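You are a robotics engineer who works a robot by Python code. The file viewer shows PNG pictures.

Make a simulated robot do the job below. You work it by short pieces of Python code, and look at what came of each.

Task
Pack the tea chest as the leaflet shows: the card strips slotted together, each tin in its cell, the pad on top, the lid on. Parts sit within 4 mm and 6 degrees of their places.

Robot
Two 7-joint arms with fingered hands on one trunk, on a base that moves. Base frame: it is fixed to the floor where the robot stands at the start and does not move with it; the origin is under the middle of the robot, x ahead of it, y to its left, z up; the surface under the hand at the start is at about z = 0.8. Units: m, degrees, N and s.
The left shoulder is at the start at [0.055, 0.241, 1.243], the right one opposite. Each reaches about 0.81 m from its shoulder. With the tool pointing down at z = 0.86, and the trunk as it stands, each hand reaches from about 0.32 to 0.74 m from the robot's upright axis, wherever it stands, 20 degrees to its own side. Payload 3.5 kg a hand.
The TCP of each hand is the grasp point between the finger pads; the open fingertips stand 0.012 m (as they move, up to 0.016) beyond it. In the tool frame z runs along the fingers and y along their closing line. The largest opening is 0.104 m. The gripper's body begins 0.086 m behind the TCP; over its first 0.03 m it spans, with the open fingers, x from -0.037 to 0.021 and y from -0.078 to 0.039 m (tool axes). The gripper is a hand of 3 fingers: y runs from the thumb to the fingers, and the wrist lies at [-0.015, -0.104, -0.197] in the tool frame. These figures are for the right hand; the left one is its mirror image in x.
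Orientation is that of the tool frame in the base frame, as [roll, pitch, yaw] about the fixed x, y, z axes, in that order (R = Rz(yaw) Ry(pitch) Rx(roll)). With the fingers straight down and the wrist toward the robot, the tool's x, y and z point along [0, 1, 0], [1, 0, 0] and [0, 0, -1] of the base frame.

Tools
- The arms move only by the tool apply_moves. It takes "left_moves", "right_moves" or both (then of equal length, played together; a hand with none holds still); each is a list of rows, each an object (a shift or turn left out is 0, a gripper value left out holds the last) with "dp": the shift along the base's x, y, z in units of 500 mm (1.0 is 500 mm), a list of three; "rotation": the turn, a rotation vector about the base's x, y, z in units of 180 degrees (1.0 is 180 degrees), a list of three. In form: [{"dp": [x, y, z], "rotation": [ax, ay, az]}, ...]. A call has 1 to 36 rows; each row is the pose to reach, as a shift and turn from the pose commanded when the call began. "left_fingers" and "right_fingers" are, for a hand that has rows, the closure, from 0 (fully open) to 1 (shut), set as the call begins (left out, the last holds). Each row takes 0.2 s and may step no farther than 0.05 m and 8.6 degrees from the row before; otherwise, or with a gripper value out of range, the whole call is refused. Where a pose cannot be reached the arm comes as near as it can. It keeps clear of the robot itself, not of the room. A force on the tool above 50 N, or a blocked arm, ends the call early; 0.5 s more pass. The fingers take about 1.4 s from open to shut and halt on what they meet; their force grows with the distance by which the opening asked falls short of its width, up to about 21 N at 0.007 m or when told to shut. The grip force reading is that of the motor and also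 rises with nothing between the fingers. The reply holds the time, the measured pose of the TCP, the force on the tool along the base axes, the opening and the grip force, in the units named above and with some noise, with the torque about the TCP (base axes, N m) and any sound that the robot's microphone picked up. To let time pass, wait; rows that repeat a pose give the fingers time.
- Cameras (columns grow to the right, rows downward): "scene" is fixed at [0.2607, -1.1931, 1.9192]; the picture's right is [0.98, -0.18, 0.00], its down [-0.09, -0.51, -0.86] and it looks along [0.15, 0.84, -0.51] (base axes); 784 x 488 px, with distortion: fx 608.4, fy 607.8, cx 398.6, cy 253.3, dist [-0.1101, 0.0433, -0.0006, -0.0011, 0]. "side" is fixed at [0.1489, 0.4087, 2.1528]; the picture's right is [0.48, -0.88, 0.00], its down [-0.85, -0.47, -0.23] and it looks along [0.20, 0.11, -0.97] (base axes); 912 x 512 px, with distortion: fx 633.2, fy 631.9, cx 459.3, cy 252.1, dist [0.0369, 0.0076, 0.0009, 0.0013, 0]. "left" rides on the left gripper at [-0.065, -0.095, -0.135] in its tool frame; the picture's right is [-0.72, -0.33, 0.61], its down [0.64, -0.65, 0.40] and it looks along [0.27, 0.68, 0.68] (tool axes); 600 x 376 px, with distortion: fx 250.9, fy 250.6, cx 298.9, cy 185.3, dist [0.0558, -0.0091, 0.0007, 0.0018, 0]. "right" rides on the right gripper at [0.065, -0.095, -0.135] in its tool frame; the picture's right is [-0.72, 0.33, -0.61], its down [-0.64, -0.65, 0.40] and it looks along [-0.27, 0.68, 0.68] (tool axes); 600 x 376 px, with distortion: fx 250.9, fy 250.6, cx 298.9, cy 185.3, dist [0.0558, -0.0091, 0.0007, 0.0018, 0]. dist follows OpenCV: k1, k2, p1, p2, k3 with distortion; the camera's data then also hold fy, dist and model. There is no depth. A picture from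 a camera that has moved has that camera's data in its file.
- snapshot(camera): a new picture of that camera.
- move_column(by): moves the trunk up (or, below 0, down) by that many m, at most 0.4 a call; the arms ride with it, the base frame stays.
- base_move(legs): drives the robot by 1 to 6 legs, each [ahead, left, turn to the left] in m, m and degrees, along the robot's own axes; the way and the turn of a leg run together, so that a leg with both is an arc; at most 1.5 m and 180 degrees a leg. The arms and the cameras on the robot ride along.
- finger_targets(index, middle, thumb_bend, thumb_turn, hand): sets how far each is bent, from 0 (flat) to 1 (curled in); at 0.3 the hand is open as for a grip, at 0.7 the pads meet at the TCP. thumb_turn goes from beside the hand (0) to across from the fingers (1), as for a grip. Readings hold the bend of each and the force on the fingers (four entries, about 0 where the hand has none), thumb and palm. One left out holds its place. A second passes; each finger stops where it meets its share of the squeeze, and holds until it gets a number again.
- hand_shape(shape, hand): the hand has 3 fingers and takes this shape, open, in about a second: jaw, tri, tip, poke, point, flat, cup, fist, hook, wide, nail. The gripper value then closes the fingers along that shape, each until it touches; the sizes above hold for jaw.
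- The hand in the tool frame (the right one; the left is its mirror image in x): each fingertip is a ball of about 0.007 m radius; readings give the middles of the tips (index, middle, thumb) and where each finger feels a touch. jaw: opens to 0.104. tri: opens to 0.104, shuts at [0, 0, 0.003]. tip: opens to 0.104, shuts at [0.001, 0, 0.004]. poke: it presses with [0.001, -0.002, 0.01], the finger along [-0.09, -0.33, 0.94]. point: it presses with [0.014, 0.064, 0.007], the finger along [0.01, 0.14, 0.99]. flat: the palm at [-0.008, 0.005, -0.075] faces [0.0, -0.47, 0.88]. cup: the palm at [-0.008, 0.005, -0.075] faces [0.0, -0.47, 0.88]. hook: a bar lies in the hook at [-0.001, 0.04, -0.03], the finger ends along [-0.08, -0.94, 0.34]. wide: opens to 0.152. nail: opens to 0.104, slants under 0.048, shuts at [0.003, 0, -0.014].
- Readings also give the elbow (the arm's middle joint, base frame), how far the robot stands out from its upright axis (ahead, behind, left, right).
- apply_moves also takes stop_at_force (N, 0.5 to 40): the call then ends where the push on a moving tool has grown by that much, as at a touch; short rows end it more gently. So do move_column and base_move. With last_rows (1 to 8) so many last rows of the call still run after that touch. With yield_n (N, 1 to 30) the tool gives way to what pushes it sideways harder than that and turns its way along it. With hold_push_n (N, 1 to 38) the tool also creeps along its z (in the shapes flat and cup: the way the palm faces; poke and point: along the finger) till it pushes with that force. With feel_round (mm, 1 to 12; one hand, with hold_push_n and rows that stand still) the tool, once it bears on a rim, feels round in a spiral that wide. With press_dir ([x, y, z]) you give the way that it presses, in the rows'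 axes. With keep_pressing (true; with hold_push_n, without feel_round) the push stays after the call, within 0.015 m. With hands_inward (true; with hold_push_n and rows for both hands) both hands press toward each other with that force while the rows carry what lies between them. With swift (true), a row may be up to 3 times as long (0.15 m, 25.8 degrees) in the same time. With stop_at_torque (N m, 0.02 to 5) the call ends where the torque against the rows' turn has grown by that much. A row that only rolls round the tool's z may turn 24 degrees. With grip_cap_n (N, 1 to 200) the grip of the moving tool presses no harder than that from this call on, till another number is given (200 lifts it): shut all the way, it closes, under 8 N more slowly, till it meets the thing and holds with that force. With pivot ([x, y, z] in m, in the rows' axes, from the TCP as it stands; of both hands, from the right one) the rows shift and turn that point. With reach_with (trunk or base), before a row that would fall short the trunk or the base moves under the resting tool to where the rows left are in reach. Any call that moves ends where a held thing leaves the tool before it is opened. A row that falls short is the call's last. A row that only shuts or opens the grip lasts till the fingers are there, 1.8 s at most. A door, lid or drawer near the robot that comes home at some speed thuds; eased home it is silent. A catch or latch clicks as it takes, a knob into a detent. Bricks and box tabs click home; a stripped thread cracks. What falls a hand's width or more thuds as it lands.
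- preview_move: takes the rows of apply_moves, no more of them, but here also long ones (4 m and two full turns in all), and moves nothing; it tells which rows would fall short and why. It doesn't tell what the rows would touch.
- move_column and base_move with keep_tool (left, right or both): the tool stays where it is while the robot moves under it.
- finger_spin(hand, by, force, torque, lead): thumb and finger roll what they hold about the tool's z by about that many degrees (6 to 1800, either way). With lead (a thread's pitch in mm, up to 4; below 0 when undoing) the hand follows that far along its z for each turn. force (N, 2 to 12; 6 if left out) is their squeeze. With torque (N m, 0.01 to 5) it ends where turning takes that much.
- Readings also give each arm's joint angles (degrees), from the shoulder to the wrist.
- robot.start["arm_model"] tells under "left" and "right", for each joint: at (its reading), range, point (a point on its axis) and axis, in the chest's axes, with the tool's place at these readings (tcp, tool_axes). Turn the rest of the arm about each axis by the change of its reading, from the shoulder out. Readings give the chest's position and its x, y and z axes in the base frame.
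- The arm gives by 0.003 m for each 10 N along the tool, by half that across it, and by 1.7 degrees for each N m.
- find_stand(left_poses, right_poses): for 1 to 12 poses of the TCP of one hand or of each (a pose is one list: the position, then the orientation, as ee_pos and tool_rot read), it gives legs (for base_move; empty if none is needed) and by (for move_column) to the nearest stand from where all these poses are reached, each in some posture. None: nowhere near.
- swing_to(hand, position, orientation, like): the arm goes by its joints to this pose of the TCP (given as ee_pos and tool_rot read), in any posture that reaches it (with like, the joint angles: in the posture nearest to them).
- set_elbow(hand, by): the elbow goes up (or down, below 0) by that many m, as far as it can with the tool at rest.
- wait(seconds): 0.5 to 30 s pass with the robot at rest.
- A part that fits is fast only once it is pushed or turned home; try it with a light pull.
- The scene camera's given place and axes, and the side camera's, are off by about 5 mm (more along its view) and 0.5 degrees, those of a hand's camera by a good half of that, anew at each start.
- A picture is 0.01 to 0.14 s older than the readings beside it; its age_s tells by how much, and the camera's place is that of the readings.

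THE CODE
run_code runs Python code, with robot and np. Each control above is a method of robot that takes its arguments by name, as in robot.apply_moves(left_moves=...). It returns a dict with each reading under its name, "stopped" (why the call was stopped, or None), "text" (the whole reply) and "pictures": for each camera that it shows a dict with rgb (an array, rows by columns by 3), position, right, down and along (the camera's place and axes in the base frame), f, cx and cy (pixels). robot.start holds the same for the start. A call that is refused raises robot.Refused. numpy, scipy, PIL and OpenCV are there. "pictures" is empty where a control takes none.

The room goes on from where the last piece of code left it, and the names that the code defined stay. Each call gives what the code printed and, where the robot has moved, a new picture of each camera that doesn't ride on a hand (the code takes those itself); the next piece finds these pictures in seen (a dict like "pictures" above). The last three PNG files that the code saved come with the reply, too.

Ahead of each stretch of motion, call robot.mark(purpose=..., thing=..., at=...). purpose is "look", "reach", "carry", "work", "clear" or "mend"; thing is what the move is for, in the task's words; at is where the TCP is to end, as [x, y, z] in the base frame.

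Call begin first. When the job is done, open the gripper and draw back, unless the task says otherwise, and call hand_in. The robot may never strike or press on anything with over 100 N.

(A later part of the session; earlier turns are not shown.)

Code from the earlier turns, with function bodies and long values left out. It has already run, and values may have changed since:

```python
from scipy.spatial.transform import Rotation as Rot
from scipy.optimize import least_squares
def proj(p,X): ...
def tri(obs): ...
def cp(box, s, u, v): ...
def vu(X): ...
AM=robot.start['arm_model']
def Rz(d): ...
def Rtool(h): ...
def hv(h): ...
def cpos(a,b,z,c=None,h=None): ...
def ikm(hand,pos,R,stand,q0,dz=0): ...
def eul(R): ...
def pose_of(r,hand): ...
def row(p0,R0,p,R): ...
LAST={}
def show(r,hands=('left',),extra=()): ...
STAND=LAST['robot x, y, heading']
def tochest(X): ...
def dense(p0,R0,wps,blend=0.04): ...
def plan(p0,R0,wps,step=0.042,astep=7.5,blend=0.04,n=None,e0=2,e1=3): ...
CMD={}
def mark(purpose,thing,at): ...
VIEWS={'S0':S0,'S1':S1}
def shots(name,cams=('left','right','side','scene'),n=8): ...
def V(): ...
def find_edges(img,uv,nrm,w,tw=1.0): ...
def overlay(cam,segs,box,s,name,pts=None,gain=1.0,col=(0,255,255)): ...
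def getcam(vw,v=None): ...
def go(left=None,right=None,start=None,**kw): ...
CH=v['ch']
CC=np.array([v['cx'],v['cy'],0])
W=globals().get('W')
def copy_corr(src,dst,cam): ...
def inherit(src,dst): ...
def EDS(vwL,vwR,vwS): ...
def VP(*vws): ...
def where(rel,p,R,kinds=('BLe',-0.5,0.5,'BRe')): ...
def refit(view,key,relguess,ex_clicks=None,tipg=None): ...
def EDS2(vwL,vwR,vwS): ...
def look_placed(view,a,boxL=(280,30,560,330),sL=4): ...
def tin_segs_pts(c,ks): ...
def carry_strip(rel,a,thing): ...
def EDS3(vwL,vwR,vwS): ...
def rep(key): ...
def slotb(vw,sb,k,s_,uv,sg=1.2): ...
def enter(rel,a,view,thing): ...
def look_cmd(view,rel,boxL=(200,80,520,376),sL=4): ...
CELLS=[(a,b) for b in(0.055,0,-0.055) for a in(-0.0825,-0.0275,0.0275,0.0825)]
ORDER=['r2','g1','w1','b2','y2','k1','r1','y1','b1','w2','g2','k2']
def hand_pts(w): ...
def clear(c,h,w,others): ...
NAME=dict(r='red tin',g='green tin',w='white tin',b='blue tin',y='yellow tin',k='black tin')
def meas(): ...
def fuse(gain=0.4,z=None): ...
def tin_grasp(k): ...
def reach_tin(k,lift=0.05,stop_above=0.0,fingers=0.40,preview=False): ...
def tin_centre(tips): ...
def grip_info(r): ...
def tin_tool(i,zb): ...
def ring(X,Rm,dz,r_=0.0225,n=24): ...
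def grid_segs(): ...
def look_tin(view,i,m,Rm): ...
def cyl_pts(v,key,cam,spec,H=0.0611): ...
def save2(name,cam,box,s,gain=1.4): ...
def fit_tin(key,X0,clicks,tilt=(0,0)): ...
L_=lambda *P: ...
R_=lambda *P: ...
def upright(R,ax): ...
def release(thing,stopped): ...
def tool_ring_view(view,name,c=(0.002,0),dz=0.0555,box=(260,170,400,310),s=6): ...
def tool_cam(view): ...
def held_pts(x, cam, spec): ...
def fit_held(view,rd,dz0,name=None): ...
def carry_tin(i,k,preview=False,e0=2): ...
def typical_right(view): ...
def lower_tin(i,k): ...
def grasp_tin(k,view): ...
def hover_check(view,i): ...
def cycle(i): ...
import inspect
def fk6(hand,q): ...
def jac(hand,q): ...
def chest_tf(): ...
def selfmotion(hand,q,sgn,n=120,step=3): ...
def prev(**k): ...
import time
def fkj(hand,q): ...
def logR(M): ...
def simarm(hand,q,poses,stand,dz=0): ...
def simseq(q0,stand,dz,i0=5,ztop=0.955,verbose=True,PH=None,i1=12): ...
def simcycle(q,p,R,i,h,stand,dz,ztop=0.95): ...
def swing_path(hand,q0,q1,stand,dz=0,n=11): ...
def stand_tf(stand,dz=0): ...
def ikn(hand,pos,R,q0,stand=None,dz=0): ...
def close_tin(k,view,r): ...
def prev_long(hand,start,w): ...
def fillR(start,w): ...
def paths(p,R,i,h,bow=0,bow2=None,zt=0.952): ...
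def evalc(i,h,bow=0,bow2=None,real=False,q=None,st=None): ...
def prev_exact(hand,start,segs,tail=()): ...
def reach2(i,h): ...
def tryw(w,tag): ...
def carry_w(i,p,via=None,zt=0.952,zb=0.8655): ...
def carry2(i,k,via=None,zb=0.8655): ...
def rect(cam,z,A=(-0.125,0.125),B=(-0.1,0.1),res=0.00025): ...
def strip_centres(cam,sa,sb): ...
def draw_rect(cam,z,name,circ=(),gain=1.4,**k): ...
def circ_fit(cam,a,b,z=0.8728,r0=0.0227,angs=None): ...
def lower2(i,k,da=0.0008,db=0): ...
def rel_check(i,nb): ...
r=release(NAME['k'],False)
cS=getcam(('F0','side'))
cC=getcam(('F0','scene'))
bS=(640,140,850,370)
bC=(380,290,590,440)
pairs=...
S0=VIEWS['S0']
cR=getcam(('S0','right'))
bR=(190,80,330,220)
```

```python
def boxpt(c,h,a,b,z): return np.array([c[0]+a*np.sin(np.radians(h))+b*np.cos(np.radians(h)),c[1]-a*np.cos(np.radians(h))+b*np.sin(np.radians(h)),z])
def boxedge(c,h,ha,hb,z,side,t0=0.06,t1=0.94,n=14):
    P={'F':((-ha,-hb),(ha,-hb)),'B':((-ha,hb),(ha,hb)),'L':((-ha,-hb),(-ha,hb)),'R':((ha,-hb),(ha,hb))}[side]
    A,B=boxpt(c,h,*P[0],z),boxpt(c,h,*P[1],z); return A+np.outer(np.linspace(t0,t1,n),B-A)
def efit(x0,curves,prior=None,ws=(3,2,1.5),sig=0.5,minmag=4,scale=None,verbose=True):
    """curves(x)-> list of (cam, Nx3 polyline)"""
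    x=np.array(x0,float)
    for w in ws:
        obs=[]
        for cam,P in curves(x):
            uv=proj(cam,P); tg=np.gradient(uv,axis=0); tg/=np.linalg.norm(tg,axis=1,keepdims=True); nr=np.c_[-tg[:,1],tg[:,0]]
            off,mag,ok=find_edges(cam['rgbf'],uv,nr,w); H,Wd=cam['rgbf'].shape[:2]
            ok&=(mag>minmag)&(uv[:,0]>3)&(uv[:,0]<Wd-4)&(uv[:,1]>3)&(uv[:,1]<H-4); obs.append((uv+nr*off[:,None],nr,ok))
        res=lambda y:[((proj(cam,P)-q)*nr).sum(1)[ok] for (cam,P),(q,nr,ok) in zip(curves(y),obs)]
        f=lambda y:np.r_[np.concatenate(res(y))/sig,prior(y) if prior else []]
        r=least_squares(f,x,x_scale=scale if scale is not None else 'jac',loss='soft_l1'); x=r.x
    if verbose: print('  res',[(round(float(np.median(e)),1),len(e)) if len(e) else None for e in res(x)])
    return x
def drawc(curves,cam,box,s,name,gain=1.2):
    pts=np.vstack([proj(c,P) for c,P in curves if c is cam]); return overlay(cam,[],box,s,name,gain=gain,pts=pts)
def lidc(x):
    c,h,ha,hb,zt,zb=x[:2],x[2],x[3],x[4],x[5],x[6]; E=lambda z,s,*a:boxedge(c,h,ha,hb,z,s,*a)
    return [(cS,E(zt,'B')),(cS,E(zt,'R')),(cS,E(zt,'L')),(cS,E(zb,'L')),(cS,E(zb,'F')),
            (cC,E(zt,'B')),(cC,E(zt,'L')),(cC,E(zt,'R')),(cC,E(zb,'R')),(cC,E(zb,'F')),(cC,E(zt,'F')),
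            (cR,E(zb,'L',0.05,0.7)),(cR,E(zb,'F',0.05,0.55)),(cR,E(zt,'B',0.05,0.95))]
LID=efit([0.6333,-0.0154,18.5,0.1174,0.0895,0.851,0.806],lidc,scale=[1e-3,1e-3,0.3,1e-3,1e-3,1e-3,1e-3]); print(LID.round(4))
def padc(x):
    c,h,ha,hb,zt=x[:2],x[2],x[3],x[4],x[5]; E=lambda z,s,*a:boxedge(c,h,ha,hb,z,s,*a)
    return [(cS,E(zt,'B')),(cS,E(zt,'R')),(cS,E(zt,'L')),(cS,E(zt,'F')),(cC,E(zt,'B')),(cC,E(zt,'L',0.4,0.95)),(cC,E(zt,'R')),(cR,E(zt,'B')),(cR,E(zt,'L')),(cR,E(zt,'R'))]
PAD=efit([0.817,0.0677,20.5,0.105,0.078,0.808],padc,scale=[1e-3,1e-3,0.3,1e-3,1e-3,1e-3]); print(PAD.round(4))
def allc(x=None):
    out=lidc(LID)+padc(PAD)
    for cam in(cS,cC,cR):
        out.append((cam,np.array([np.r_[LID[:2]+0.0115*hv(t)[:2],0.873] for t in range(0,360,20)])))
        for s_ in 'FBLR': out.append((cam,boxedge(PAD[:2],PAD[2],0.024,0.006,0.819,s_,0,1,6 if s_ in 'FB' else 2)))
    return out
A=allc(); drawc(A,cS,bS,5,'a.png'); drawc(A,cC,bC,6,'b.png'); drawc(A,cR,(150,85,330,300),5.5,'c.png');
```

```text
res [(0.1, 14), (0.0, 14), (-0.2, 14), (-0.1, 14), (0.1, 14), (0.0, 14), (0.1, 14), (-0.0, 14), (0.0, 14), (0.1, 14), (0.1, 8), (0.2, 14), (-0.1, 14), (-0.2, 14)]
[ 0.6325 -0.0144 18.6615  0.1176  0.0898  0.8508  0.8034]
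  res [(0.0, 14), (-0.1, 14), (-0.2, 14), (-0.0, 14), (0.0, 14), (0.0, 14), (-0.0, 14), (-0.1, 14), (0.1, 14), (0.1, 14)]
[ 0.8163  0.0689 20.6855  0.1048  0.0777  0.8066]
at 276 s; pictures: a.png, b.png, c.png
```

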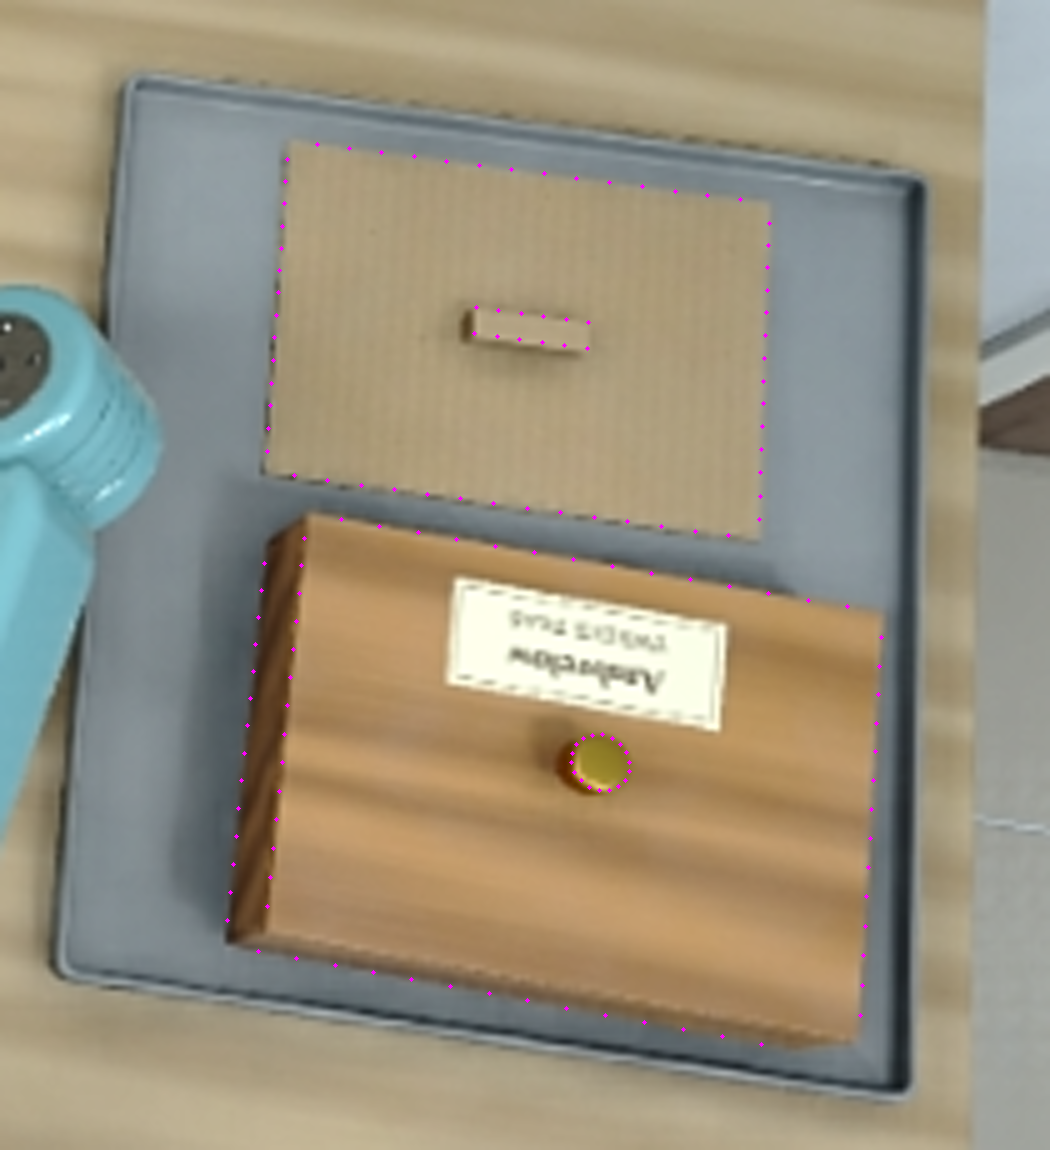

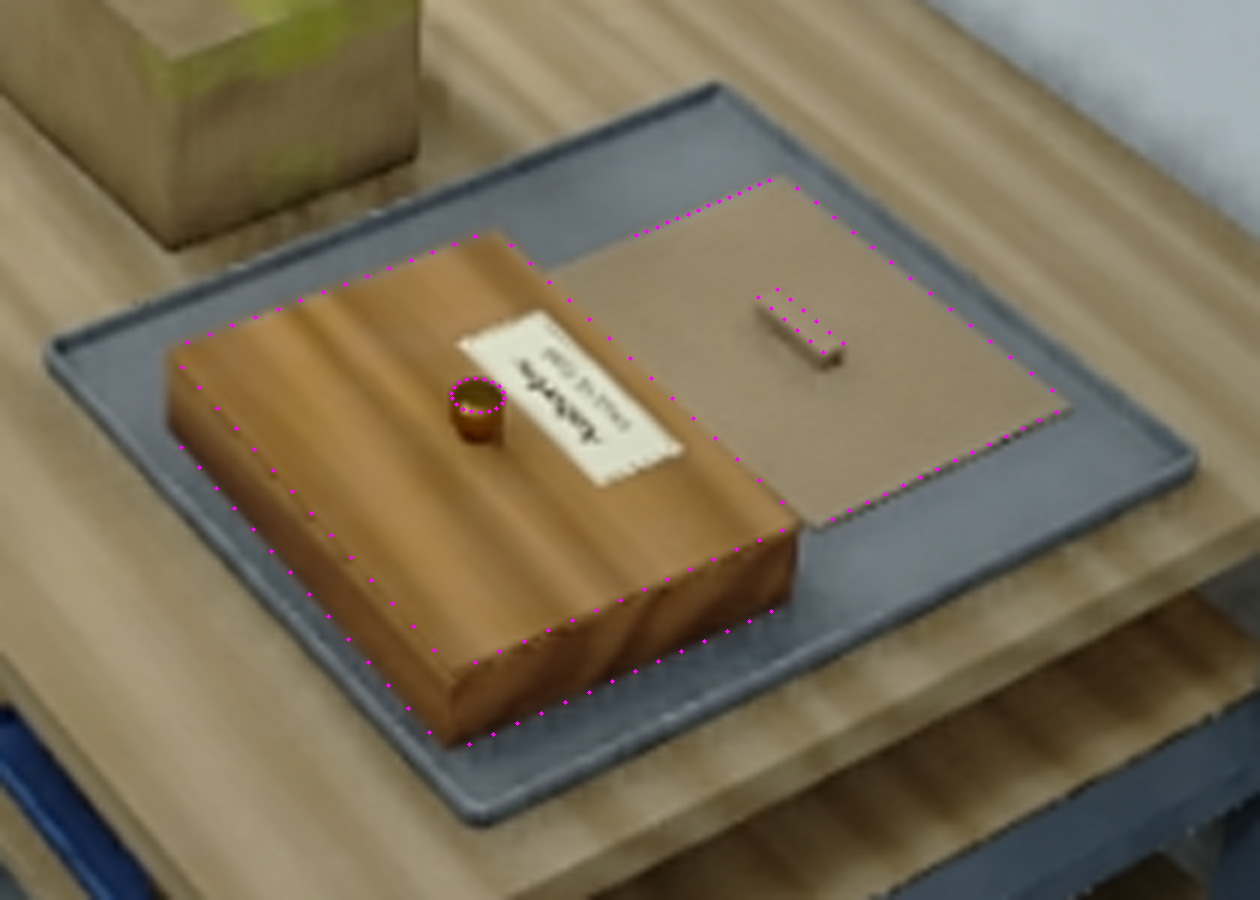

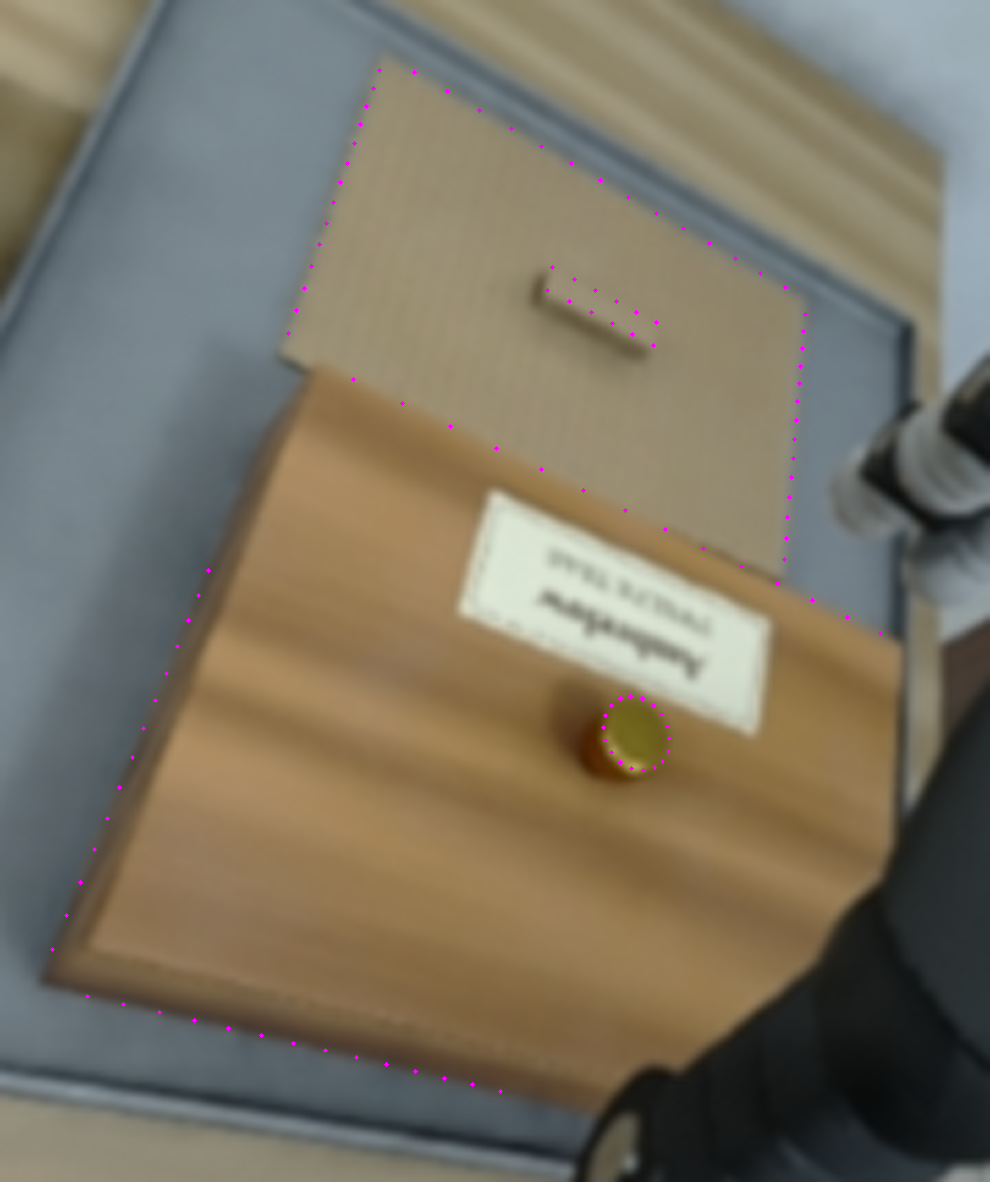

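```python
print(LAST['right_joint angles'],AM['right']['range'],{k:v for k,v in LAST.items() if 'stand' in k or 'robot' in k})
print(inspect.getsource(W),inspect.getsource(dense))
TH=20.8
def mkstand(v,u,h): return np.r_[W(v,u,0)[:2],h]
def ride(p,R,s0,s1):
    D=Rz(s1[2]-s0[2]); return D@(p-np.r_[s0[0],s0[1],0])+np.r_[s1[0],s1[1],0],D@R
pR,RR=pose_of(LAST,'right')
def right_seq(hl):
    P=np.r_[PAD[:2],0]; L=np.r_[LID[:2],0]; C=np.r_[CC,0]; z=lambda X,h:X+[0,0,h]
    Rp,Rc_=Rtool(PAD[2]),Rtool(CH); Rl=Rtool(hl); Rl2=Rtool(hl+192.7); Rm=Rtool(hl+96.35)
    M=z((L+C)/2+hv(TH)*0.03,1.02) if len(hv(0))==3 else z((L+C)/2+np.r_[hv(TH)*0.03,0],1.02)
    return [[(z(P,0.96),Rp),(z(P,0.82),Rp)],[(z(P,0.96),None),(z(C,0.96),Rc_),(z(C,0.888),Rc_)],[(z(C,0.96),None),(z(L,0.96),Rl),(z(L,0.867),Rl)],
            [(z(L,1.01),None),(M,Rm),(z(C,1.0),Rl2),(z(C,0.91),Rl2)]]
def evalstand(st,hl,dz=0,verbose=False):
    s=ride(pR,RR,STAND,st); q=LAST['right_joint angles']; rg=np.array(AM['right']['range']); out=[]
    for w in right_seq(hl):
        pl=plan(*s,w,blend=0.05); o=simarm('right',q,pl,st,dz); q=o[-1][0]; s=pl[-1]
        Q=np.array([x[0] for x in o]); mg=np.minimum(Q-rg[:,0],rg[:,1]-Q).min(0); out.append((mg.min(),mg.argmin()+1,max(x[2] for x in o)))
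        if verbose: print('   ',q.round(0),'elb',vu(o[-1][1]).round(2),'mg',mg.round(0),'minz elb',min(x[1][2] for x in o).round(2),len(pl))
    return out
for u in(0.10,0.18,0.26):
    for h in(30,42,54):
        st=mkstand(0.10,u,h)
        print(u,h,[[f"{m:.0f}j{j}"+('X' if e>0.002 else '') for m,j,e in evalstand(st,hl)] for hl in(-75,-50)])
```

```text
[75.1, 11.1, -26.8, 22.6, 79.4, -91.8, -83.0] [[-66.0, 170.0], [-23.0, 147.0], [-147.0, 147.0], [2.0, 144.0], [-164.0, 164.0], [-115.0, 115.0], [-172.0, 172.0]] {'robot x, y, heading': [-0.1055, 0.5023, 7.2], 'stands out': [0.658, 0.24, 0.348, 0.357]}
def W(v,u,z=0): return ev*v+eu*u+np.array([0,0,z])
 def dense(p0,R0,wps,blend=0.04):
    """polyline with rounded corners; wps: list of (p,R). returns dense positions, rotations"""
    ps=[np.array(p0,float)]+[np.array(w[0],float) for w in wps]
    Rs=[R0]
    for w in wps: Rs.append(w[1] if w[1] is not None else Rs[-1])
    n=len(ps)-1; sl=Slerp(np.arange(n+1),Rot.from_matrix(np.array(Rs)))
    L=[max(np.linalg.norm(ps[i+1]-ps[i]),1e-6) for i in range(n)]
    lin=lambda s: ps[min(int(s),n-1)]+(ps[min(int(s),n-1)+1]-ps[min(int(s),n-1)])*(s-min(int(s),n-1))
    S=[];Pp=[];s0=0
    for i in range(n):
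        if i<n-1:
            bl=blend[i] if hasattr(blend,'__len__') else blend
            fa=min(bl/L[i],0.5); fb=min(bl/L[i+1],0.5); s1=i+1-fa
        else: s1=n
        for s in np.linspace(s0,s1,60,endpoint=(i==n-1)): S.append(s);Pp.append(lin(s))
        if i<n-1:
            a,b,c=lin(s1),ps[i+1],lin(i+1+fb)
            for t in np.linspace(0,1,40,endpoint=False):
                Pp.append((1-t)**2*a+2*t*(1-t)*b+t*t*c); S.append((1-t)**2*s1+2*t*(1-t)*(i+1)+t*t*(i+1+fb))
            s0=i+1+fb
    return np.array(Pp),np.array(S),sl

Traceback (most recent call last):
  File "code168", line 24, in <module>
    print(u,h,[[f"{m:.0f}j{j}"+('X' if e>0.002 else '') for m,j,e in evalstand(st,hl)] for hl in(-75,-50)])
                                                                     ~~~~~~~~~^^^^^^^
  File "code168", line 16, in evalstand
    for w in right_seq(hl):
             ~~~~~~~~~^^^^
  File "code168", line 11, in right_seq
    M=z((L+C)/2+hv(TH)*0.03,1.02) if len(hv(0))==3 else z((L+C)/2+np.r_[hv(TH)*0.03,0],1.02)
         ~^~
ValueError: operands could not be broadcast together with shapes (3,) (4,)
at 276 s; pictures: none, as the robot has not moved
```

```python
print(CC,hv(0))
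CC2=np.array(CC[:2])
def right_seq(hl):
    P=np.r_[PAD[:2],0]; L=np.r_[LID[:2],0]; C=np.r_[CC2,0]; z=lambda X,h:X+[0,0,h]
    Rp,Rc_=Rtool(PAD[2]),Rtool(CH); Rl=Rtool(hl); Rl2=Rtool(hl+192.7); Rm=Rtool(hl+96.35)
    M=z((L+C)/2+hv(TH)*0.03,1.02)
    return [[(z(P,0.96),Rp),(z(P,0.82),Rp)],[(z(P,0.96),None),(z(C,0.96),Rc_),(z(C,0.888),Rc_)],[(z(C,0.96),None),(z(L,0.96),Rl),(z(L,0.867),Rl)],
            [(z(L,1.01),None),(M,Rm),(z(C,1.0),Rl2),(z(C,0.91),Rl2)]]
for u in(0.10,0.18,0.26):
    for h in(30,42,54):
        st=mkstand(0.10,u,h)
        print(u,h,[[f"{m:.0f}j{j}"+('X' if e>0.002 else '') for m,j,e in evalstand(st,hl)] for hl in(-75,-50)])
```

```text
[0.307  0.6204 0.    ] [1. 0. 0.]
0.1 30 [['23j6', '0j2X', '0j2X', '0j2X'], ['23j6', '0j2X', '0j2X', '0j2X']]
0.1 42 [['23j6', '0j2X', '0j2X', '0j6X'], ['23j6', '0j2X', '0j2X', '2j2X']]
0.1 54 [['23j6', '2j6', '0j6X', '0j2X'], ['23j6', '2j6', '0j6X', '0j2X']]
0.18 30 [['23j6', '0j2X', '0j2X', '2j6'], ['23j6', '0j2X', '0j2X', '0j2X']]
0.18 42 [['23j6', '4j2', '0j6X', '0j2'], ['23j6', '4j2', '0j6X', '0j2X']]
0.18 54 [['23j6', '0j6X', '0j6X', '0j2X'], ['23j6', '0j6X', '0j4X', '0j2X']]
0.26 30 [['11j4X', '7j2X', '0j6X', '0j2'], ['11j4X', '7j2X', '0j6X', '0j6X']]
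0.26 42 [['22j4', '1j6', '0j6X', '0j2X'], ['22j4', '1j6', '0j6X', '0j6X']]
0.26 54 [['22j6', '0j6X', '0j4X', '0j2X'], ['22j6', '0j6X', '0j4X', '0j4X']]
at 276 s; pictures: none, as the robot has not moved
```

```python
def bestmg(hand,P,R,st,dz=0,q0=None):
    best=None
    for q0_ in ([q0] if q0 is not None else [[50,25,-30,70,80,-85,-20.]]):
        q,e,pts,mg=ikm(hand,P,R,st,np.array(q0_,float),dz=dz)
        if best is None or (e<0.5 and mg>best[3]): best=(q,e,pts,mg)
    return best
def keyposes(hl):
    P=np.r_[PAD[:2],0]; L=np.r_[LID[:2],0]; C=np.r_[CC2,0]; z=lambda X,h:X+[0,0,h]
    return dict(pad=(z(P,0.82),Rtool(PAD[2])),padC=(z(C,0.888),Rtool(CH)),padCh=(z(C,0.95),Rtool(CH)),lid=(z(L,0.867),Rtool(hl)),lidh=(z(L,0.99),Rtool(hl)),lidCh=(z(C,0.98),Rtool(hl+192.7)),lidC=(z(C,0.91),Rtool(hl+192.7)))
t0=time.time()
for u in(0.14,0.22,0.30):
    for h in(25,35,45):
        st=mkstand(0.10,u,h); s=''
        for k,(P,R) in keyposes(-70).items():
            q7={'lid':100,'lidh':100,'lidCh':-30,'lidC':-30}.get(k,20)
            q,e,pts,mg=bestmg('right',P,R,st,q0=[50,25,-30,70,80,-85,q7]); rg=np.array(AM['right']['range']); j=np.minimum(q-rg[:,0]-np.array([0,0,0,15,0,0,0]),rg[:,1]-q).argmin()+1
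            s+=f" {k}:{mg:.0f}j{j}"+('X' if e>0.5 else '')
        print(u,h,s)
print(time.time()-t0)
```

```text
0.14 25  pad:15j4 padC:0j2X padCh:0j2X lid:21j6 lidh:18j6 lidCh:0j2X lidC:0j2X
0.14 35  pad:36j4 padC:0j2X padCh:0j2X lid:13j6 lidh:10j6 lidCh:5j2 lidC:1j2
0.14 45  pad:47j4 padC:5j2 padCh:6j2 lid:22j6 lidh:18j6 lidCh:22j2 lidC:21j2
0.22 25  pad:-6j4X padC:0j2X padCh:0j2X lid:20j6 lidh:14j6 lidCh:9j2 lidC:7j2
0.22 35  pad:15j4 padC:10j2 padCh:10j2 lid:21j6 lidh:10j6 lidCh:24j2 lidC:23j2
0.22 45  pad:30j4 padC:19j6 padCh:21j2 lid:28j7 lidh:27j6 lidCh:34j2 lidC:34j2
0.3 25  pad:-6j4X padC:15j2 padCh:14j2 lid:24j6 lidh:14j6 lidCh:24j2 lidC:24j2
0.3 35  pad:-6j4X padC:21j6 padCh:18j6 lid:31j6 lidh:25j6 lidCh:33j2 lidC:34j2
0.3 45  pad:-6j4X padC:14j6 padCh:20j6 lid:37j7 lidh:32j2 lidCh:32j6 lidC:38j6
12.799014329910278
at 276 s; pictures: none, as the robot has not moved
```

```python
CAMT={'left':(np.array([-0.065,-0.095,-0.135]),np.array([[-0.72,-0.33,0.61],[0.64,-0.65,0.40],[0.27,0.68,0.68]]))}
def obs_pose(campos,target,px):
    t,M=CAMT['left']; d=M.T@np.array([(px[0]-298.9)/250.9,(px[1]-185.3)/250.6,1]); d/=np.linalg.norm(d); D=target-campos; D/=np.linalg.norm(D)
    R=Rot.align_vectors([D,[0,0,-1]],[d,[0,0,1]],weights=[100,1])[0].as_matrix(); return campos-R@t,R
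ST2=mkstand(0.10,0.21,45); print(ST2)
for cpz in((-0.20,-0.19,1.02),(-0.23,-0.16,1.02),(-0.17,-0.22,1.02)):
    P,R=obs_pose(cpos(*cpz),cpos(0,0,0.865),(425,115)); tips=[P+R@np.array(t) for t in([-0.006,0.039,0.011],[0.011,0.039,0.011],[0,-0.039,0.01])]
    q,e,pts,mg=ikm('left',P,R,ST2,np.array([45,30,-40,90,80,-85,-20.]))
    print(tochest(P).round(3),np.round(eul(R),0),[tochest(t).round(3) for t in tips],q.round(0),round(e,1),round(mg),'elb',vu(pts[3]).round(2))
```

```text
[ 0.0189  0.2318 45.    ]
[-0.188 -0.047  0.915] [161.   7.  95.] [array([-0.165, -0.014,  0.918]), array([-0.18 , -0.006,  0.916]), array([-0.2  , -0.079,  0.893])] [ 13.  55. -17. 107.  81. -42. -24.] 0.0 37 elb [0.   0.7  1.07]
[-0.196 -0.02   0.916] [161.   7.  86.] [array([-0.168,  0.009,  0.919]), array([-0.182,  0.019,  0.917]), array([-0.213, -0.05 ,  0.894])] [ 21.  44. -12.  94.  87. -59. -42.] 0.0 50 elb [0.05 0.68 1.04]
[-0.18  -0.077  0.916] [161.   7. 104.] [array([-0.162, -0.04 ,  0.919]), array([-0.178, -0.035,  0.916]), array([-0.187, -0.11 ,  0.894])] [  2.  63. -17. 118.  62. -31.   2.] 0.0 26 elb [-0.04  0.7   1.1 ]
at 276 s; pictures: none, as the robot has not moved
```

```python
OBS=obs_pose(cpos(-0.25,-0.17,1.03),cpos(0,0,0.865),(425,112)); print(tochest(OBS[0]).round(3),eul(OBS[1]))
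def right_seq(hl,bow=0.06):
    P=np.r_[PAD[:2],0]; L=np.r_[LID[:2],0]; C=np.r_[CC2,0]; z=lambda X,h:X+[0,0,h]
    Rp,Rc_=Rtool(PAD[2]),Rtool(CH); Rl=Rtool(hl); Rl2=Rtool(hl+192.7); Rm=Rtool(hl+96.35)
    M=z((L+C)/2+hv(TH)*bow,1.005)
    return [[(z(P,0.96),Rp),(z(P,0.82),Rp)],[(z(P,0.955),None),(z(C,0.955),Rc_),(z(C,0.888),Rc_)],[(z(C,0.95),None),(z(M,-0.045),Rtool((CH+hl)/2)),(z(L,0.95),Rl),(z(L,0.867),Rl)],
            [(z(L,1.0),None),(M,Rm),(z(C,0.995),Rl2),(z(C,0.91),Rl2)]]
def prev_stand(st,segs,leftpose=None,cur=None):
    cur=cur or STAND; s=pose_of(LAST,'right'); sl=pose_of(LAST,'left')
    w=fillR(ride(*s,cur,st),[x for sg in segs for x in sg]); rows=[row(*s,*ride(p,R,st,cur)) for p,R in w]; a={'right_moves':rows}
    if leftpose is not None:
        lp=ride(*leftpose,st,cur); a['left_moves']=[row(*sl,*lp)]*len(rows)
    return robot.preview_move(**a)['text']
for st in (mkstand(0.10,0.21,45),mkstand(0.10,0.19,50),mkstand(0.10,0.23,42)):
    for hl in(-70,-90):
        sq=right_seq(hl); print(st.round(3),hl)
        for sg in (sq[:3],[[sq[2][-2],sq[2][-1]],sq[3]]):
            try: print('    ',[l[:260] for l in prev_stand(st,sg,OBS).split('\n') if 'fingertips' not in l])
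            except robot.Refused as e: print(e)
```

```text
[-0.215 -0.031  0.925] [161.19454769522272, 7.27910689757741, 85.98452956828093]
[ 0.019  0.232 45.   ] -70
     ['right hand would fall short: row 8, 9 (row 8: joint 6, 7 at its end (1 is at the shoulder); short by 0.08 m and 69.0 degrees; another posture of the arm reaches the last pose; with reach_with the robot looks for a place from which the rows are in reach)']
     ['right hand would fall short: row 1, 2, 3, 4, 5, 6 (row 1: the arm is stretched; short by 0.516 m and 146.0 degrees; the last pose is in reach with the trunk moved by -0.15 m; with reach_with the robot looks for a place from which the rows are in reach)']
[ 0.019  0.232 45.   ] -90
     ['right hand would fall short: row 8, 9 (row 8: joint 6, 7 at its end (1 is at the shoulder); short by 0.063 m and 52.0 degrees; another posture of the arm reaches the last pose; with reach_with the robot looks for a place from which the rows are in reach)']
     ['right hand would fall short: row 1, 2, 3, 4 (row 1: joint 6, 7 at its end (1 is at the shoulder); short by 0.153 m and 38.0 degrees; the last pose is in reach with the trunk moved by -0.15 m; with reach_with the robot looks for a place from which the rows are ']
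[ 0.026  0.213 50.   ] -70
     ['right hand would fall short: row 8, 9 (row 8: joint 6, 7 at its end (1 is at the shoulder); short by 0.075 m and 65.0 degrees; another posture of the arm reaches the last pose; with reach_with the robot looks for a place from which the rows are in reach)']
     ['right hand would fall short: row 1, 2, 3, 4 (row 1: joint 6, 7 at its end (1 is at the shoulder); short by 0.177 m and 46.0 degrees; the last pose is in reach with the trunk moved by 0.05 m; with reach_with the robot looks for a place from which the rows are i']
[ 0.026  0.213 50.   ] -90
     ['right hand would fall short: row 8, 9 (row 8: joint 7 at its end (1 is at the shoulder); short by 0.058 m and 49.0 degrees; another posture of the arm reaches the last pose; with reach_with the robot looks for a place from which the rows are in reach)']
     ['right hand would fall short: row 1, 2, 3, 4 (row 1: joint 6, 7 at its end (1 is at the shoulder); short by 0.138 m and 31.0 degrees; the last pose is in reach with the trunk moved by -0.15 m; with reach_with the robot looks for a place from which the rows are ']
[ 0.012  0.251 42.   ] -70
     ['right hand would fall short: row 8, 9 (row 8: joint 6, 7 at its end (1 is at the shoulder); short by 0.087 m and 75.0 degrees; another posture of the arm reaches the last pose; with reach_with the robot looks for a place from which the rows are in reach)']
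     ['right hand would fall short: row 1, 2, 3, 4 (row 1: the arm is stretched; short by 0.526 m and 154.0 degrees; the last pose is in reach with the trunk moved by -0.15 m; with reach_with the robot looks for a place from which the rows are in reach)']
[ 0.012  0.251 42.   ] -90
     ['right hand would fall short: row 8, 9 (row 8: joint 6, 7 at its end (1 is at the shoulder); short by 0.069 m and 57.0 degrees; another posture of the arm reaches the last pose; with reach_with the robot looks for a place from which the rows are in reach)']
     ['right hand would fall short: row 1, 2, 3, 4 (row 1: joint 6, 7 at its end (1 is at the shoulder); short by 0.168 m and 43.0 degrees; the last pose is in reach with the trunk moved by -0.15 m; with reach_with the robot looks for a place from which the rows are ']
at 276 s; pictures: scene, side
```

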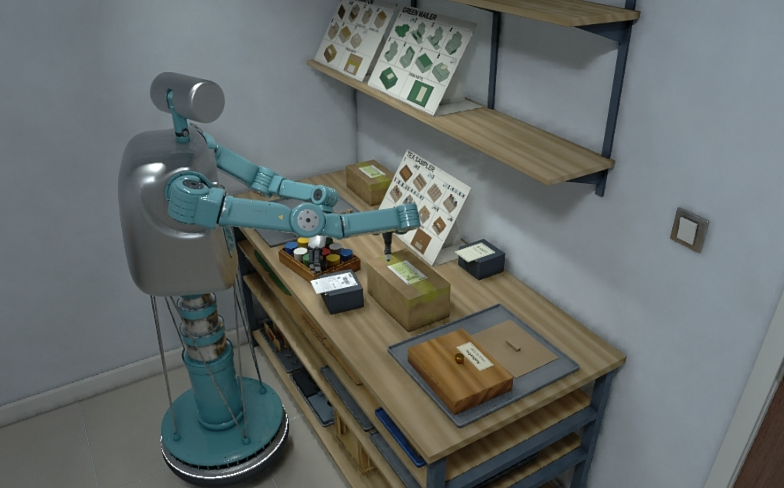

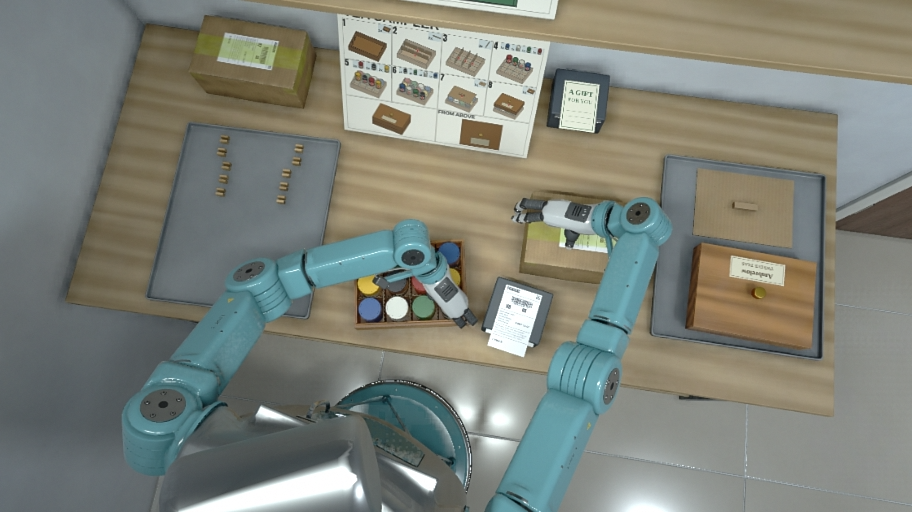

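```python
def short(t): return [l[:170] for l in t.split('\n') if 'fingertips' not in l]
for st in (mkstand(0.10,0.21,45),mkstand(0.10,0.23,42)):
    for hl in(-50,-40,-30,-20):
        sq=right_seq(hl); print(st.round(3),hl)
        A=[sq[0][0]]
        for sg in (sq[:3],[A,[sq[2][-2],sq[2][-1]],sq[3]]):
            try: print('    ',short(prev_stand(st,sg,OBS)))
            except robot.Refused as e: print(e)
        s=''
        for k,(P,R) in keyposes(hl).items():
            if not k.startswith('lid'): continue
            q7={'lid':40,'lidh':40,'lidCh':-60,'lidC':-60}.get(k,20)
            q,e,pts,mg=bestmg('right',P,R,st,q0=[50,25,-30,70,80,-85,q7]); s+=f" {k}:{q.round(0)} {mg:.0f}"+('X' if e>0.5 else '')
        print('    ',s)
```

```text
[ 0.019  0.232 45.   ] -50
     ['right hand would fall short: row 8, 9 (row 8: joint 6, 7 at its end (1 is at the shoulder); short by 0.097 m and 87.0 degrees; another posture of the arm reaches the last']
     ['right hand would fall short: row 2, 5, 6, 7 (row 2: the arm is stretched; short by 0.165 m and 238.0 degrees; the last pose is in reach with the trunk moved by -0.15 m; w']
      lid:[-35.  56.  28. 112.  23. -90. 101.] 25 lidh:[ -46.   62.   54.  122.   38. -104.   96.] 11 lidCh:[ 70.   7. -63.  74.  82. -75. -41.] 30 lidC:[ 64.   5. -64.  68.  78. -70. -48.] 28
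[ 0.019  0.232 45.   ] -40
     ['every row is in reach']
     ['every row is in reach']
      lid:[-27.  41.  34. 114.  14. -88.  76.] 27 lidh:[ -39.   55.   53.  124.   33. -102.   80.] 13 lidCh:[ 75.   5. -68.  67.  93. -76. -54.] 28 lidC:[ 68.   3. -69.  61.  88. -72. -61.] 26
[ 0.019  0.232 45.   ] -30
     ['every row is in reach']
     ['every row is in reach']
      lid:[-31.  40.  37. 114.  17. -81.  67.] 30 lidh:[-38.  50.  56. 125.  33. -97.  67.] 18 lidCh:[ 78.   2. -72.  58. 100. -80. -66.] 25 lidC:[ 75.   0. -80.  51. 104. -72. -75.] 23
[ 0.019  0.232 45.   ] -20
     ['every row is in reach']
     ['every row is in reach']
      lid:[-34.  38.  40. 114.  21. -74.  56.] 30 lidh:[-33.  45.  58. 125.  34. -93.  51.] 19 lidCh:[ 85.  -2. -83.  49. 113. -81. -81.] 21 lidC:[ 79.  -6. -86.  40. 113. -77. -89.] 17
[ 0.012  0.251 42.   ] -50
     ['every row is in reach']
     ['every row is in reach']
      lid:[-27.  55.  24. 108.  21. -90.  95.] 25 lidh:[ -45.   66.   51.  118.   39. -101.   95.] 14 lidCh:[ 70.   6. -63.  75.  83. -76. -42.] 29 lidC:[ 65.   5. -68.  69.  82. -69. -49.] 28
[ 0.012  0.251 42.   ] -40
     ['every row is in reach']
     ['every row is in reach']
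      lid:[-22.  41.  32. 110.  13. -87.  72.] 28 lidh:[ -34.   57.   49.  120.   33. -101.   77.] 14 lidCh:[ 75.   4. -68.  68.  92. -77. -55.] 27 lidC:[ 68.   3. -70.  62.  89. -73. -62.] 26
[ 0.012  0.251 42.   ] -30
     ['every row is in reach']
     ['every row is in reach']
      lid:[-26.  41.  35. 111.  17. -80.  63.] 33 lidh:[-33.  53.  52. 121.  33. -95.  65.] 20 lidCh:[ 79.   1. -73.  59. 101. -80. -67.] 24 lidC:[ 76.  -0. -82.  53. 105. -72. -76.] 23
[ 0.012  0.251 42.   ] -20
     ['every row is in reach']
     ['every row is in reach']
      lid:[-31.  42.  38. 111.  23. -72.  55.] 33 lidh:[-30.  48.  54. 121.  35. -92.  50.] 23 lidCh:[ 86.  -3. -85.  50. 115. -81. -82.] 20 lidC:[ 79.  -6. -87.  42. 112. -78. -89.] 17
at 276 s; pictures: scene, side
```

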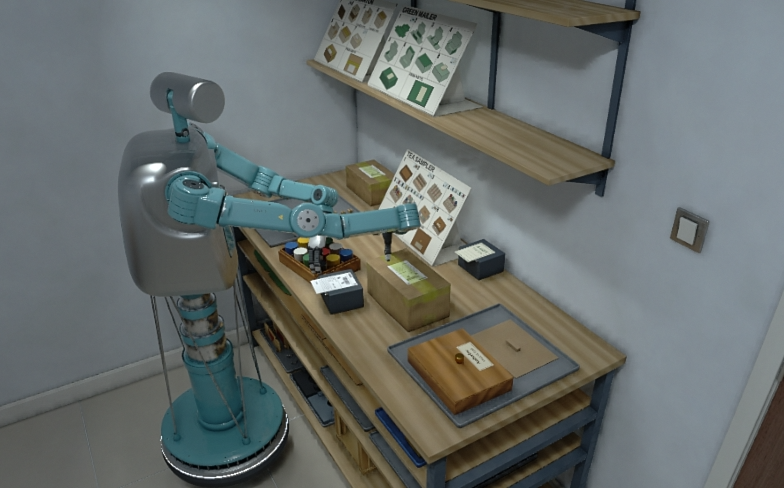

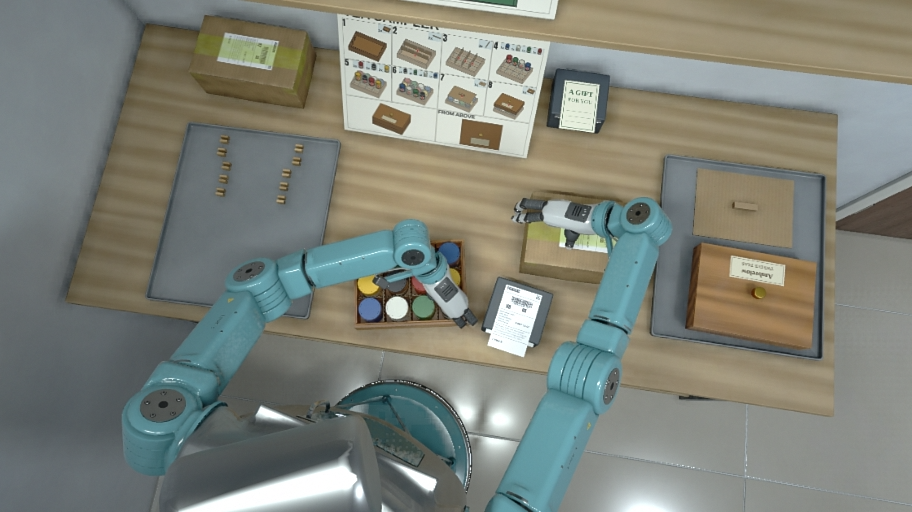

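```python
ST2=mkstand(0.098,0.22,43.5); print(ST2)
OB0=ride(*OBS,ST2,STAND); print('pre-ride',vu(OB0[0]).round(3),np.round(eul(OB0[1])),'after',vu(OBS[0]).round(3))
p,R=CMD['left']; p=meas()[0]
w=[(np.r_[p[:2],0.89],None),(np.r_[p[:2],0.925],None),(OB0[0],OB0[1])]
print(prev(left=w,start={'left':(p,R)},pk=dict(blend=0.03)))
o=simarm('left',LAST['left_joint angles'],plan(p,R,w,blend=0.03),None)
for x in o[::3]+[o[-1]]: print(x[0].round(0),vu(x[1]).round(2))
for k,(P,R_) in keyposes(-32).items():
    q7={'lid':60,'lidh':60,'lidCh':-60,'lidC':-60}.get(k,20)
    q,e,pts,mg=bestmg('right',P,R_,ST2,q0=[50,25,-30,70,80,-85,q7]); print(k,q.round(0),round(mg),'elb',vu(pts[3]).round(2),'wr',vu(pts[5]).round(2))
d=Rz(-STAND[2])@np.r_[ST2[:2]-np.array(LAST['robot x, y, heading'][:2]),0]; dth=ST2[2]-STAND[2]
leg=Rz(-dth/2)@d*(np.radians(dth)/2/np.sin(np.radians(dth)/2)); print(d,leg,dth)
```

```text
[ 0.0135  0.2405 43.5   ]
pre-ride [0.624 0.674 0.925] [161.   7.  50.] after [0.437 0.677 0.925]
13 rows every row is in reach
[ 53.  12. -60.  83.  77. -79. -57.] [0.43 0.71 1.05]
[ 51.  24. -52.  95.  80. -78. -48.] [0.42 0.77 1.06]
[ 40.  40. -40. 101.  85. -67. -45.] [0.38 0.87 1.06]
[ 28.  52. -27.  99.  93. -56. -44.] [0.34 0.93 1.07]
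[ 21.  56. -20.  95.  98. -50. -43.] [0.32 0.95 1.08]
[ 21.  56. -20.  95.  98. -50. -43.] [0.32 0.95 1.08]
pad [ 29.  43.  22.  44.  41. -52. -26.] 27 elb [ 0.43 -0.13  1.06] wr [ 0.68 -0.24  1.02]
padC [ 70.  -3. -92.  83.  28. -93. 100.] 20 elb [0.48 0.17 1.11] wr [0.41 0.44 1.09]
padCh [  88.   -3. -100.   89.   47.  -91.  108.] 20 elb [0.5  0.18 1.2 ] wr [0.41 0.44 1.15]
lid [-41.  55.  33. 112.  24. -76.  84.] 25 elb [ 0.25 -0.25  1.12] wr [ 0.51 -0.16  1.06]
lidh [-39.  54.  54. 123.  35. -95.  71.] 20 elb [ 0.25 -0.25  1.12] wr [ 0.51 -0.16  1.19]
lidCh [ 78.   2. -71.  60.  98. -80. -65.] 25 elb [0.51 0.15 1.16] wr [0.6  0.42 1.18]
lidC [ 74.   0. -79.  53. 102. -72. -73.] 23 elb [0.5  0.16 1.14] wr [0.6  0.42 1.11]
[ 0.0852 -0.2747  0.    ] [-0.0047 -0.2924  0.    ] 36.3
at 276 s; pictures: scene, side
```

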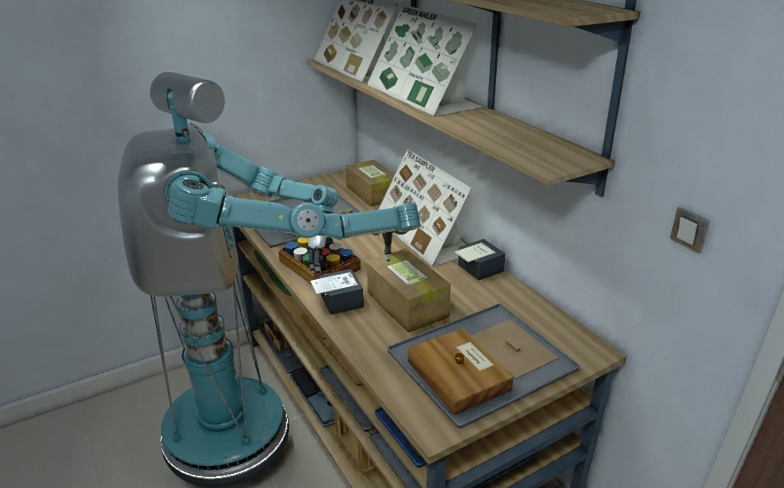

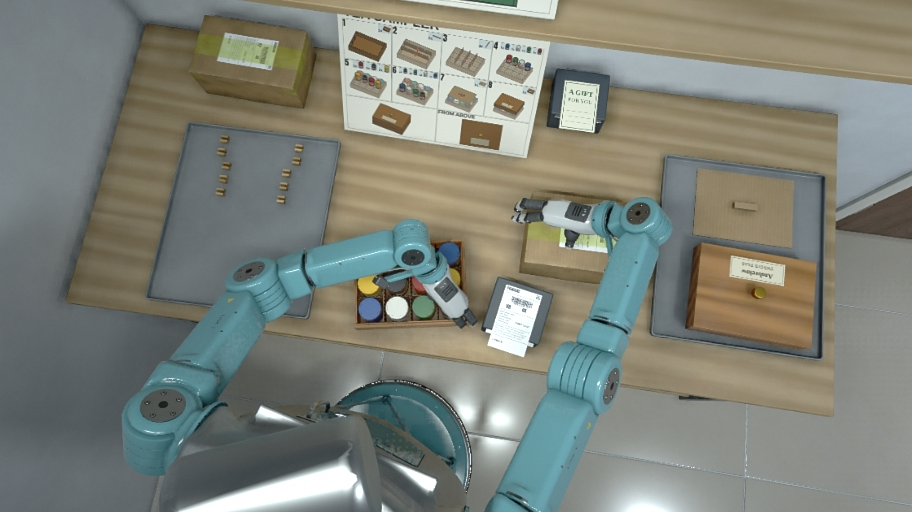

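```python
mark('clear',NAME['k'],OB0[0])
r=go(left=w,start={'left':(p,R)},pk=dict(blend=0.03)); show(r)
shots('F1',n=12); typical_right('F1')
c=getcam(('F1','side')); cs=[]
for i in range(12):
    x,n,rm=circ_fit(c,*CELLS[i]); cs.append((*x,0.0227)); print(i,ORDER[i],((x-CELLS[i])*1000).round(1),n,round(rm,2))
draw_rect(c,0.8728,'a.png',cs,gain=1.2)
overlay(getcam(('F1','right')),[],(50,20,270,200),4,'b.png',gain=1.4);
```

```text
t 279.0 stopped: None
  left [0.3417, 0.8505, 0.9232] [161.2, 7.2, 49.8] F [0.2, -0.8, -1.1] T [0.0, 0.0, -0.01] w 0.0593 gf 0.1 ff [0.0, 0.1, 0.0, 0.0, 0.0, 0.1]
   q [21.0, 56.2, -20.7, 95.8, 98.2, -48.8, -42.8] elb [-0.0409, 1.0019, 1.0832]
  # left joints allow a turn about the tool's z of: [140.0, -180.0]
0 r2 [ 1.3 -0.6] 45 0.36
1 g1 [ 1.8 -1.2] 45 0.27
2 w1 [ 1.4 -1.3] 45 0.11
3 b2 [2.3 0.1] 45 0.35
4 y2 [ 0.6 -2.1] 45 0.12
5 k1 [ 1.2 -0.5] 45 0.98
6 r1 [ 2.  -0.9] 45 0.17
7 y1 [ 1. -0.] 45 0.11
8 b1 [ 2.2 -0.6] 45 0.44
9 w2 [ 2.4 -0.4] 45 0.12
10 g2 [ 1.4 -0. ] 45 0.15
11 k2 [2.6 0.5] 45 0.31
at 279 s; pictures: scene, side, a.png, b.png
```

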